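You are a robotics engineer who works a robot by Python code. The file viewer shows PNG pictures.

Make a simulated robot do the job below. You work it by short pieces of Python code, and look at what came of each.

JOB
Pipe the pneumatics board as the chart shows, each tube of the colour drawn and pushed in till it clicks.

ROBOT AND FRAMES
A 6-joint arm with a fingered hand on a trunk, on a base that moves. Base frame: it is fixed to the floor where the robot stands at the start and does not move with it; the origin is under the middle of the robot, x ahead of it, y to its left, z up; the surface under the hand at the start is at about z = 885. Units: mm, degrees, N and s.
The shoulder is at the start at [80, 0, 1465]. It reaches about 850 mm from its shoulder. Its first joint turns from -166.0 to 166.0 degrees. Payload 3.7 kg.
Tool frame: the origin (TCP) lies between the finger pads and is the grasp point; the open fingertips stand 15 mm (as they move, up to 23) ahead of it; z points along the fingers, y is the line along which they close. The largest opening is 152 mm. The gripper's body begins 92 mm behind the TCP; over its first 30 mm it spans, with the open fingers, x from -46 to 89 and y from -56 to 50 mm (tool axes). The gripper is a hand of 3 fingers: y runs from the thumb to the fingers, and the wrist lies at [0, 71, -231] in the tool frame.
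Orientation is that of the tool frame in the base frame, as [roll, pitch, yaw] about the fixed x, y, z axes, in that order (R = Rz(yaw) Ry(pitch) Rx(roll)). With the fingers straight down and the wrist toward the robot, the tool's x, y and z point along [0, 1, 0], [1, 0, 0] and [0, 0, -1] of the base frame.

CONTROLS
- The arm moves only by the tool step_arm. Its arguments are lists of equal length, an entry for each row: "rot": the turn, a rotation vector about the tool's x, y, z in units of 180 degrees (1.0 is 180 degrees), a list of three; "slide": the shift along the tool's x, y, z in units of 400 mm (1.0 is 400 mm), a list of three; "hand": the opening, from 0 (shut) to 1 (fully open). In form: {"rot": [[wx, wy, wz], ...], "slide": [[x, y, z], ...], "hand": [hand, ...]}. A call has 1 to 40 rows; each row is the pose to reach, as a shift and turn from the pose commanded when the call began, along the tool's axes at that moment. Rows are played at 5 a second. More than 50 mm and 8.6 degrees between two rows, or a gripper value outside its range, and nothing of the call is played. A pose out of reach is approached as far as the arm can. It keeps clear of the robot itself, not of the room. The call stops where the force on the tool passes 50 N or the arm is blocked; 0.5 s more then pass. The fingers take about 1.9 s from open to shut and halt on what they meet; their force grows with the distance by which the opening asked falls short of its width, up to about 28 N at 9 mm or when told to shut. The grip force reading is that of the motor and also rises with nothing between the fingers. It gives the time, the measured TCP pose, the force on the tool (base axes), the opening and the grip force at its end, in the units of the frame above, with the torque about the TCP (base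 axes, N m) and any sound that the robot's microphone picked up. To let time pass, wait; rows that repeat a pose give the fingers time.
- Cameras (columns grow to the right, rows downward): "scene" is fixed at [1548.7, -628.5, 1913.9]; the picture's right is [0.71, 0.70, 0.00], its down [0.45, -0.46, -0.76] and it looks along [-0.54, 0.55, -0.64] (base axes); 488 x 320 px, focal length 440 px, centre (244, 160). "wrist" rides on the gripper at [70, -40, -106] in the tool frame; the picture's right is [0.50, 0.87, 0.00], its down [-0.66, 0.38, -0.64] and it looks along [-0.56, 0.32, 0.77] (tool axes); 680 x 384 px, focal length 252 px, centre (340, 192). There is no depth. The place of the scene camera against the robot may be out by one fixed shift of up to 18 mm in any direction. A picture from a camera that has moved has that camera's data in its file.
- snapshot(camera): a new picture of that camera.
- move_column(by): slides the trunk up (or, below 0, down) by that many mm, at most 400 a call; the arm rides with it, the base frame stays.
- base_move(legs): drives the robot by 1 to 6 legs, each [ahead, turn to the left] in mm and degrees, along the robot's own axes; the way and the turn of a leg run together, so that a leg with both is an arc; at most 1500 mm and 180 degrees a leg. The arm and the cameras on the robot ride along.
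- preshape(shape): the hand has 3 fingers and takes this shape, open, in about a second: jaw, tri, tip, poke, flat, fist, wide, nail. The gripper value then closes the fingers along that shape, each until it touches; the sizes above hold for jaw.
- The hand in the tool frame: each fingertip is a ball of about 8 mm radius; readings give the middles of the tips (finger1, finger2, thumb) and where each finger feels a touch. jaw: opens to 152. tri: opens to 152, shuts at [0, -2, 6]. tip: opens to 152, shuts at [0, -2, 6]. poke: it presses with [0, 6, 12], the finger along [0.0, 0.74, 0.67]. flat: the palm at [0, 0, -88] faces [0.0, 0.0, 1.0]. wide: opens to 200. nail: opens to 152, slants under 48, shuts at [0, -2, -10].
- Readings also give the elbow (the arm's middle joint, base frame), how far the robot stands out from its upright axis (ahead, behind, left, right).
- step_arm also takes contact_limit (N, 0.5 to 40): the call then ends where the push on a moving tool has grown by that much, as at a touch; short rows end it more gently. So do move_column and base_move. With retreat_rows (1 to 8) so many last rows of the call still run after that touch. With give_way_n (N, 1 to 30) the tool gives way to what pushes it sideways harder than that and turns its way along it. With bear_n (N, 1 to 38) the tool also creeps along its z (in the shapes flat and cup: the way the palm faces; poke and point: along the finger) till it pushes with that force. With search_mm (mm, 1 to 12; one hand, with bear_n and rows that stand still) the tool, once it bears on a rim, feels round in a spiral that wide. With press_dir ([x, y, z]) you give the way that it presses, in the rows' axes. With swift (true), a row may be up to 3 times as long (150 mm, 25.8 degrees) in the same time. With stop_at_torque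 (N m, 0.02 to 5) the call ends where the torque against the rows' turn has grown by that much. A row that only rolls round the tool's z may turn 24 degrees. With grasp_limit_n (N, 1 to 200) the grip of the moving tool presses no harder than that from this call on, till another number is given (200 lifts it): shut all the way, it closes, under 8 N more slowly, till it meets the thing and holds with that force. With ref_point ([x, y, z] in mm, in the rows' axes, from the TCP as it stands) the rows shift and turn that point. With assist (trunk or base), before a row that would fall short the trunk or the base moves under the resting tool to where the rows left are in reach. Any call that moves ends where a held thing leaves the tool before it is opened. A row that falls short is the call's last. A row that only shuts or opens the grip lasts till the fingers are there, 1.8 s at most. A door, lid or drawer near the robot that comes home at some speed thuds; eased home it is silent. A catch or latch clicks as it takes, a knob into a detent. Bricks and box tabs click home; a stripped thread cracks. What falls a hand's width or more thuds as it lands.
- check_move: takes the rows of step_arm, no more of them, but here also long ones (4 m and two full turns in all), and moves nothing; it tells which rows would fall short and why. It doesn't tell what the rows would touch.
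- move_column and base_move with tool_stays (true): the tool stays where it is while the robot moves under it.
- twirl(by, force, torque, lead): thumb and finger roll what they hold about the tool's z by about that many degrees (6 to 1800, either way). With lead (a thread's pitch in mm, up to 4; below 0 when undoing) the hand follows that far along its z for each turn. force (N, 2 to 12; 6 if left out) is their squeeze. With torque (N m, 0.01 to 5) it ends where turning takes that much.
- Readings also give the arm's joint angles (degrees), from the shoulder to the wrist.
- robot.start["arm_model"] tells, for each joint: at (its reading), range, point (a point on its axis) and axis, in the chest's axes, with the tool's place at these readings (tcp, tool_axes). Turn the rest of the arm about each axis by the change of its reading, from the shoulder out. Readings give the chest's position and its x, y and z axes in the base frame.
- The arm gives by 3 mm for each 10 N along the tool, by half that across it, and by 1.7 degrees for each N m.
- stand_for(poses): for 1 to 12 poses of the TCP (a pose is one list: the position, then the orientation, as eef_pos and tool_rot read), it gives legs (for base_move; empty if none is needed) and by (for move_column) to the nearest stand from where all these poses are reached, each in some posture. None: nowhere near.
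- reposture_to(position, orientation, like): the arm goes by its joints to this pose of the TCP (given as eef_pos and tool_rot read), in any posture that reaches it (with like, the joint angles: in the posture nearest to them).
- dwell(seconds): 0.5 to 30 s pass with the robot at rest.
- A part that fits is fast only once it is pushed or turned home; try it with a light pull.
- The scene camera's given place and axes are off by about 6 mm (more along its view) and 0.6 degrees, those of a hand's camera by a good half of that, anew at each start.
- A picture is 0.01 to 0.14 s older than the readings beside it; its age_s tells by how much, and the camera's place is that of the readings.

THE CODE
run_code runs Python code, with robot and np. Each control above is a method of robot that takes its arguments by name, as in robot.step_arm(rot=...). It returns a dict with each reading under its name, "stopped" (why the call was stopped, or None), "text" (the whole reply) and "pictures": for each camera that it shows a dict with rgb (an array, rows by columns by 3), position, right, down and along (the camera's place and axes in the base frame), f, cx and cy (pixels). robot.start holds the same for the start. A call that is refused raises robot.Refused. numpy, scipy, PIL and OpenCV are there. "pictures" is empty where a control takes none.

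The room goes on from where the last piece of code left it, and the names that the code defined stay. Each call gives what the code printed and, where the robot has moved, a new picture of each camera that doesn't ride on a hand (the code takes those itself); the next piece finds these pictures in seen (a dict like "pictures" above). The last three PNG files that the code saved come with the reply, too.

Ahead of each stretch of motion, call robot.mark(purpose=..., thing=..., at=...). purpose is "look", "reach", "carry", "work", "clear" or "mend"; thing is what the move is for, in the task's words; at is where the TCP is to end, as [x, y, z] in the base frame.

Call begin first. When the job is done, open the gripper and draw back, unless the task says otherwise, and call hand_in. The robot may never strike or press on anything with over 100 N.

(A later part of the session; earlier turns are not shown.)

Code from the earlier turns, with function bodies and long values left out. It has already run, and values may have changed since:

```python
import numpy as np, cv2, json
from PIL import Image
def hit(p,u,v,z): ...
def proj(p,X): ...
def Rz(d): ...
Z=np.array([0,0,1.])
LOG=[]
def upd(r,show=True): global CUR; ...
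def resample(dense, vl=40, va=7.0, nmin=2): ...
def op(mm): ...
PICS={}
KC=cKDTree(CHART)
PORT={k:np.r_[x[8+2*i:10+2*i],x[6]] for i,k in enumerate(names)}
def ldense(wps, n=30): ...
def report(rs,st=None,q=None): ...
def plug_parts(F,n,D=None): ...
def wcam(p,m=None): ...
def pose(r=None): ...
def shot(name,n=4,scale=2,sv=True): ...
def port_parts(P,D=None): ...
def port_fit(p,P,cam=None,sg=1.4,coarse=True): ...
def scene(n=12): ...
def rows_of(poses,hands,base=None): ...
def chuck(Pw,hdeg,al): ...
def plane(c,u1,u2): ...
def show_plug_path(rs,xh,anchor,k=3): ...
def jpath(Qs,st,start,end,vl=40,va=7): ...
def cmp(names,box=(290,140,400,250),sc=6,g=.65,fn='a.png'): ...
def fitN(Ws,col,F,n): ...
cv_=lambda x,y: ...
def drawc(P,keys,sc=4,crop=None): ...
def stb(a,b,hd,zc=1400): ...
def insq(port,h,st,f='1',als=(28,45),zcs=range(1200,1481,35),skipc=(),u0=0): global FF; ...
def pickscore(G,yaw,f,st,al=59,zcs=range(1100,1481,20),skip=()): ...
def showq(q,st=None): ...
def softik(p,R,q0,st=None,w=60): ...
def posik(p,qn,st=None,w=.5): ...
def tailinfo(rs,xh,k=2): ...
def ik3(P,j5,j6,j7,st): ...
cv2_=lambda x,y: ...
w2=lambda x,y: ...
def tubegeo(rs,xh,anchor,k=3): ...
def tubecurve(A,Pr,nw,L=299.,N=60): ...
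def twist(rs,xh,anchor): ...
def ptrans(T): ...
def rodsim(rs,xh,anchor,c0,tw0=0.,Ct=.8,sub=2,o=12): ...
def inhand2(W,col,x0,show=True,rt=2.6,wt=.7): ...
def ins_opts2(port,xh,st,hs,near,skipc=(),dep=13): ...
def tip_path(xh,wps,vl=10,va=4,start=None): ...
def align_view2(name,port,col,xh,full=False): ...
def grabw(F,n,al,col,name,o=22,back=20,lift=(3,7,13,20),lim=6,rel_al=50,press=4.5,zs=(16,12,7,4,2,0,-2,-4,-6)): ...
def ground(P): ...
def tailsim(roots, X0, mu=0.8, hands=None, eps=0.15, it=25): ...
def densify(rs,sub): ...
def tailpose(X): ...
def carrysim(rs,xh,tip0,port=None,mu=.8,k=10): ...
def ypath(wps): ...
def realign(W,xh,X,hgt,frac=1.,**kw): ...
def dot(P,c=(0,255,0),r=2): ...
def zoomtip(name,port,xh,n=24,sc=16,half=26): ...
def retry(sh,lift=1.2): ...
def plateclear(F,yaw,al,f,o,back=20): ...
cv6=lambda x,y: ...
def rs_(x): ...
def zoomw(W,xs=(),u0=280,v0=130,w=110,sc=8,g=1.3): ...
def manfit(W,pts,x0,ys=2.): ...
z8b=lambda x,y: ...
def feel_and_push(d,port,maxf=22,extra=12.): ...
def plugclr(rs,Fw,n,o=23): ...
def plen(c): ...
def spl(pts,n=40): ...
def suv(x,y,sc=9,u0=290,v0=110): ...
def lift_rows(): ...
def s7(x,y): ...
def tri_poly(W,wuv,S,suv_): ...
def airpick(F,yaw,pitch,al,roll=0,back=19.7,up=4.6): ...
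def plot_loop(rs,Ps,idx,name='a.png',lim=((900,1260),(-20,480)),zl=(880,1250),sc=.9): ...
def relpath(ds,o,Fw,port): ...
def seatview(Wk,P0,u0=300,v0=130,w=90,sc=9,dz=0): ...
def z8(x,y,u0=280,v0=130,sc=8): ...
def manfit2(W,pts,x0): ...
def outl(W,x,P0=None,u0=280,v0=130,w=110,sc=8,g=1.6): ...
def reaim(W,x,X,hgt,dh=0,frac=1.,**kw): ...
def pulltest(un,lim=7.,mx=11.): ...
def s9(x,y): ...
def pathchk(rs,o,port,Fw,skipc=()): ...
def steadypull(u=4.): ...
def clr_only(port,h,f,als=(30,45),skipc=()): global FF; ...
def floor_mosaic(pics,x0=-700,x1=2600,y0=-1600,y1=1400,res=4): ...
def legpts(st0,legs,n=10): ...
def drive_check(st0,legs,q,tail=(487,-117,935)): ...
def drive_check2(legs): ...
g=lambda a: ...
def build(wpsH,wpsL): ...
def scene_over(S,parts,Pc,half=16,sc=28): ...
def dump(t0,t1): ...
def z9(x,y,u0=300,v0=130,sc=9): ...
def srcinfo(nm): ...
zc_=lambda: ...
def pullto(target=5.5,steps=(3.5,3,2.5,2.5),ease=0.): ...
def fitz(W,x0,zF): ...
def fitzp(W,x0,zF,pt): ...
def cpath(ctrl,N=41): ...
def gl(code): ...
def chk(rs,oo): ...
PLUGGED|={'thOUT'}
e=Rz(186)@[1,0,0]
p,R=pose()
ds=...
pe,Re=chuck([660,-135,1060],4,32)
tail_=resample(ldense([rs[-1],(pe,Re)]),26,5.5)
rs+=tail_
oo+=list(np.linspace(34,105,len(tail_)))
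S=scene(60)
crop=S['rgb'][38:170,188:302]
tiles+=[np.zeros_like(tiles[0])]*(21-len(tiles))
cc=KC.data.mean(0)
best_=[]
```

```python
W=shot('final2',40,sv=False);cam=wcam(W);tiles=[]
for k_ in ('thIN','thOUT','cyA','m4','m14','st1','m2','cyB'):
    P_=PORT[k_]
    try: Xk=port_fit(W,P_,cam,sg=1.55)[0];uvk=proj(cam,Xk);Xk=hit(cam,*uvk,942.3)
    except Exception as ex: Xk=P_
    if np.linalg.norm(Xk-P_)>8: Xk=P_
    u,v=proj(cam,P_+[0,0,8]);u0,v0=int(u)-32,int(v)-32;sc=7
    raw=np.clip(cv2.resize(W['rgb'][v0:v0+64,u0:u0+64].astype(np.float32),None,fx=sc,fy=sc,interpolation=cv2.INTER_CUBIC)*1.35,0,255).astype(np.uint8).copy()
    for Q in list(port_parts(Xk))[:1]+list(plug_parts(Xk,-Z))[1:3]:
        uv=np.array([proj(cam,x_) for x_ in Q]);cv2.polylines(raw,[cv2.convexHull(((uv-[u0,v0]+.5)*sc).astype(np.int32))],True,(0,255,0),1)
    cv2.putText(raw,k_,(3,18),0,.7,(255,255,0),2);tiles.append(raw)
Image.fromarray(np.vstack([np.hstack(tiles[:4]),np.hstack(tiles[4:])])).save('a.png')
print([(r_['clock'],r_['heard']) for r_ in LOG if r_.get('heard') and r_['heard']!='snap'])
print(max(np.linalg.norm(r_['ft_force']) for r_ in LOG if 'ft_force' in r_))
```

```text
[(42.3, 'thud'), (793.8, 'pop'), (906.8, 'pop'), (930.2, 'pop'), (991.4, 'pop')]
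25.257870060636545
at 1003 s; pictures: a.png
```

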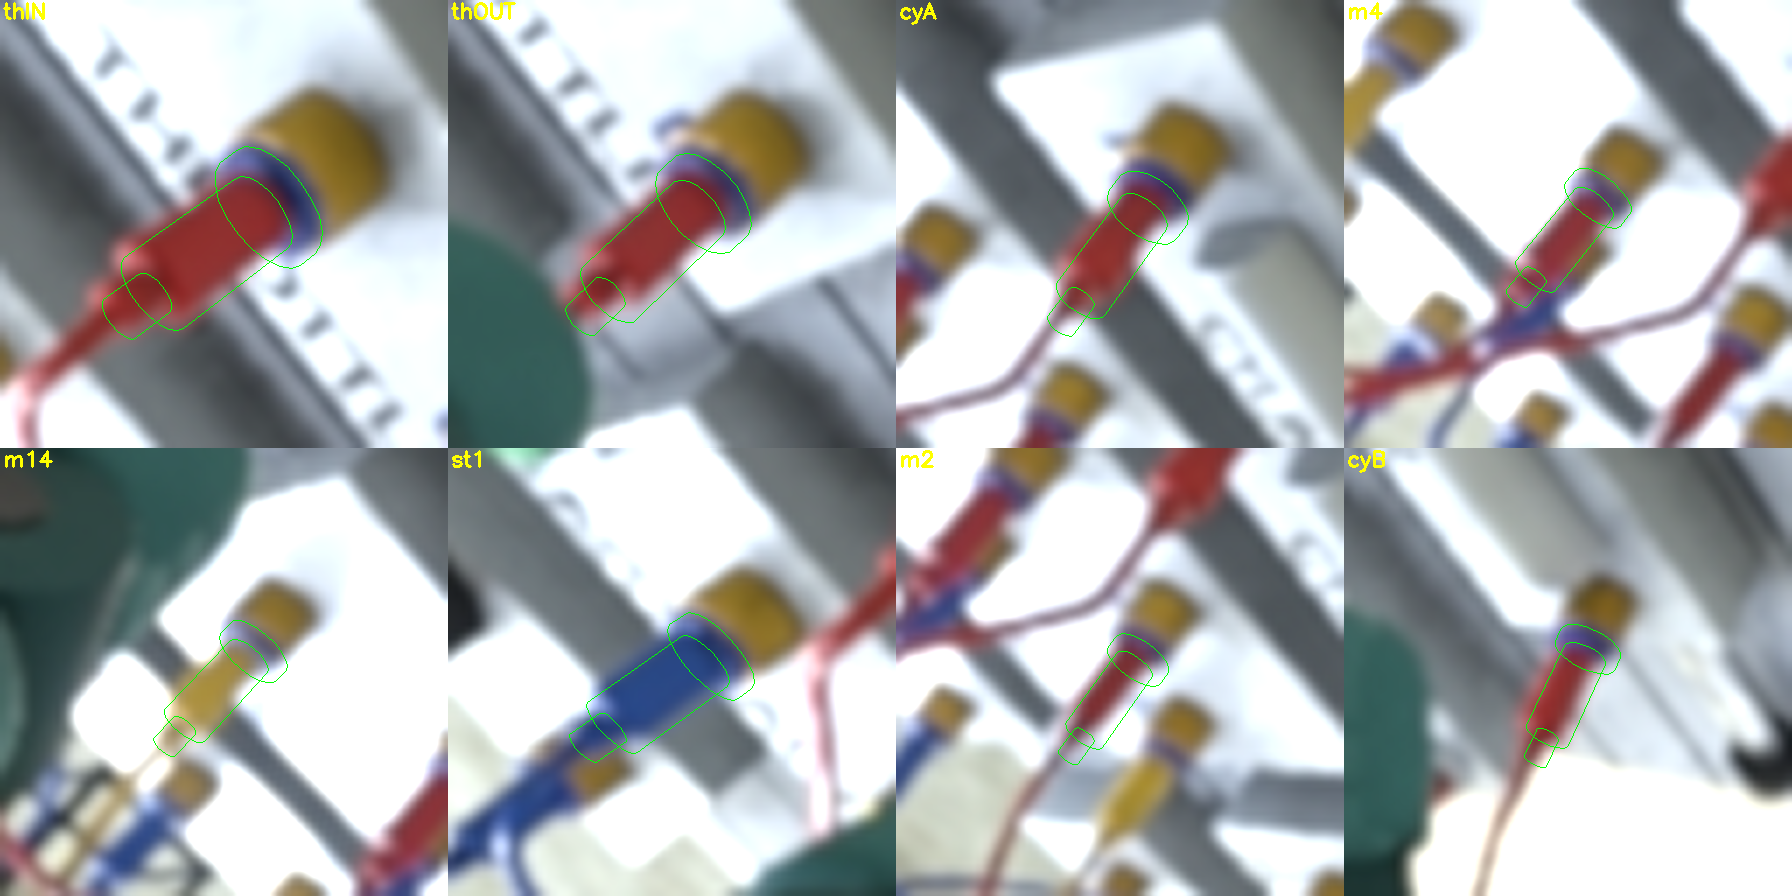

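Request:
hand_in()

```text
Handed in.
```

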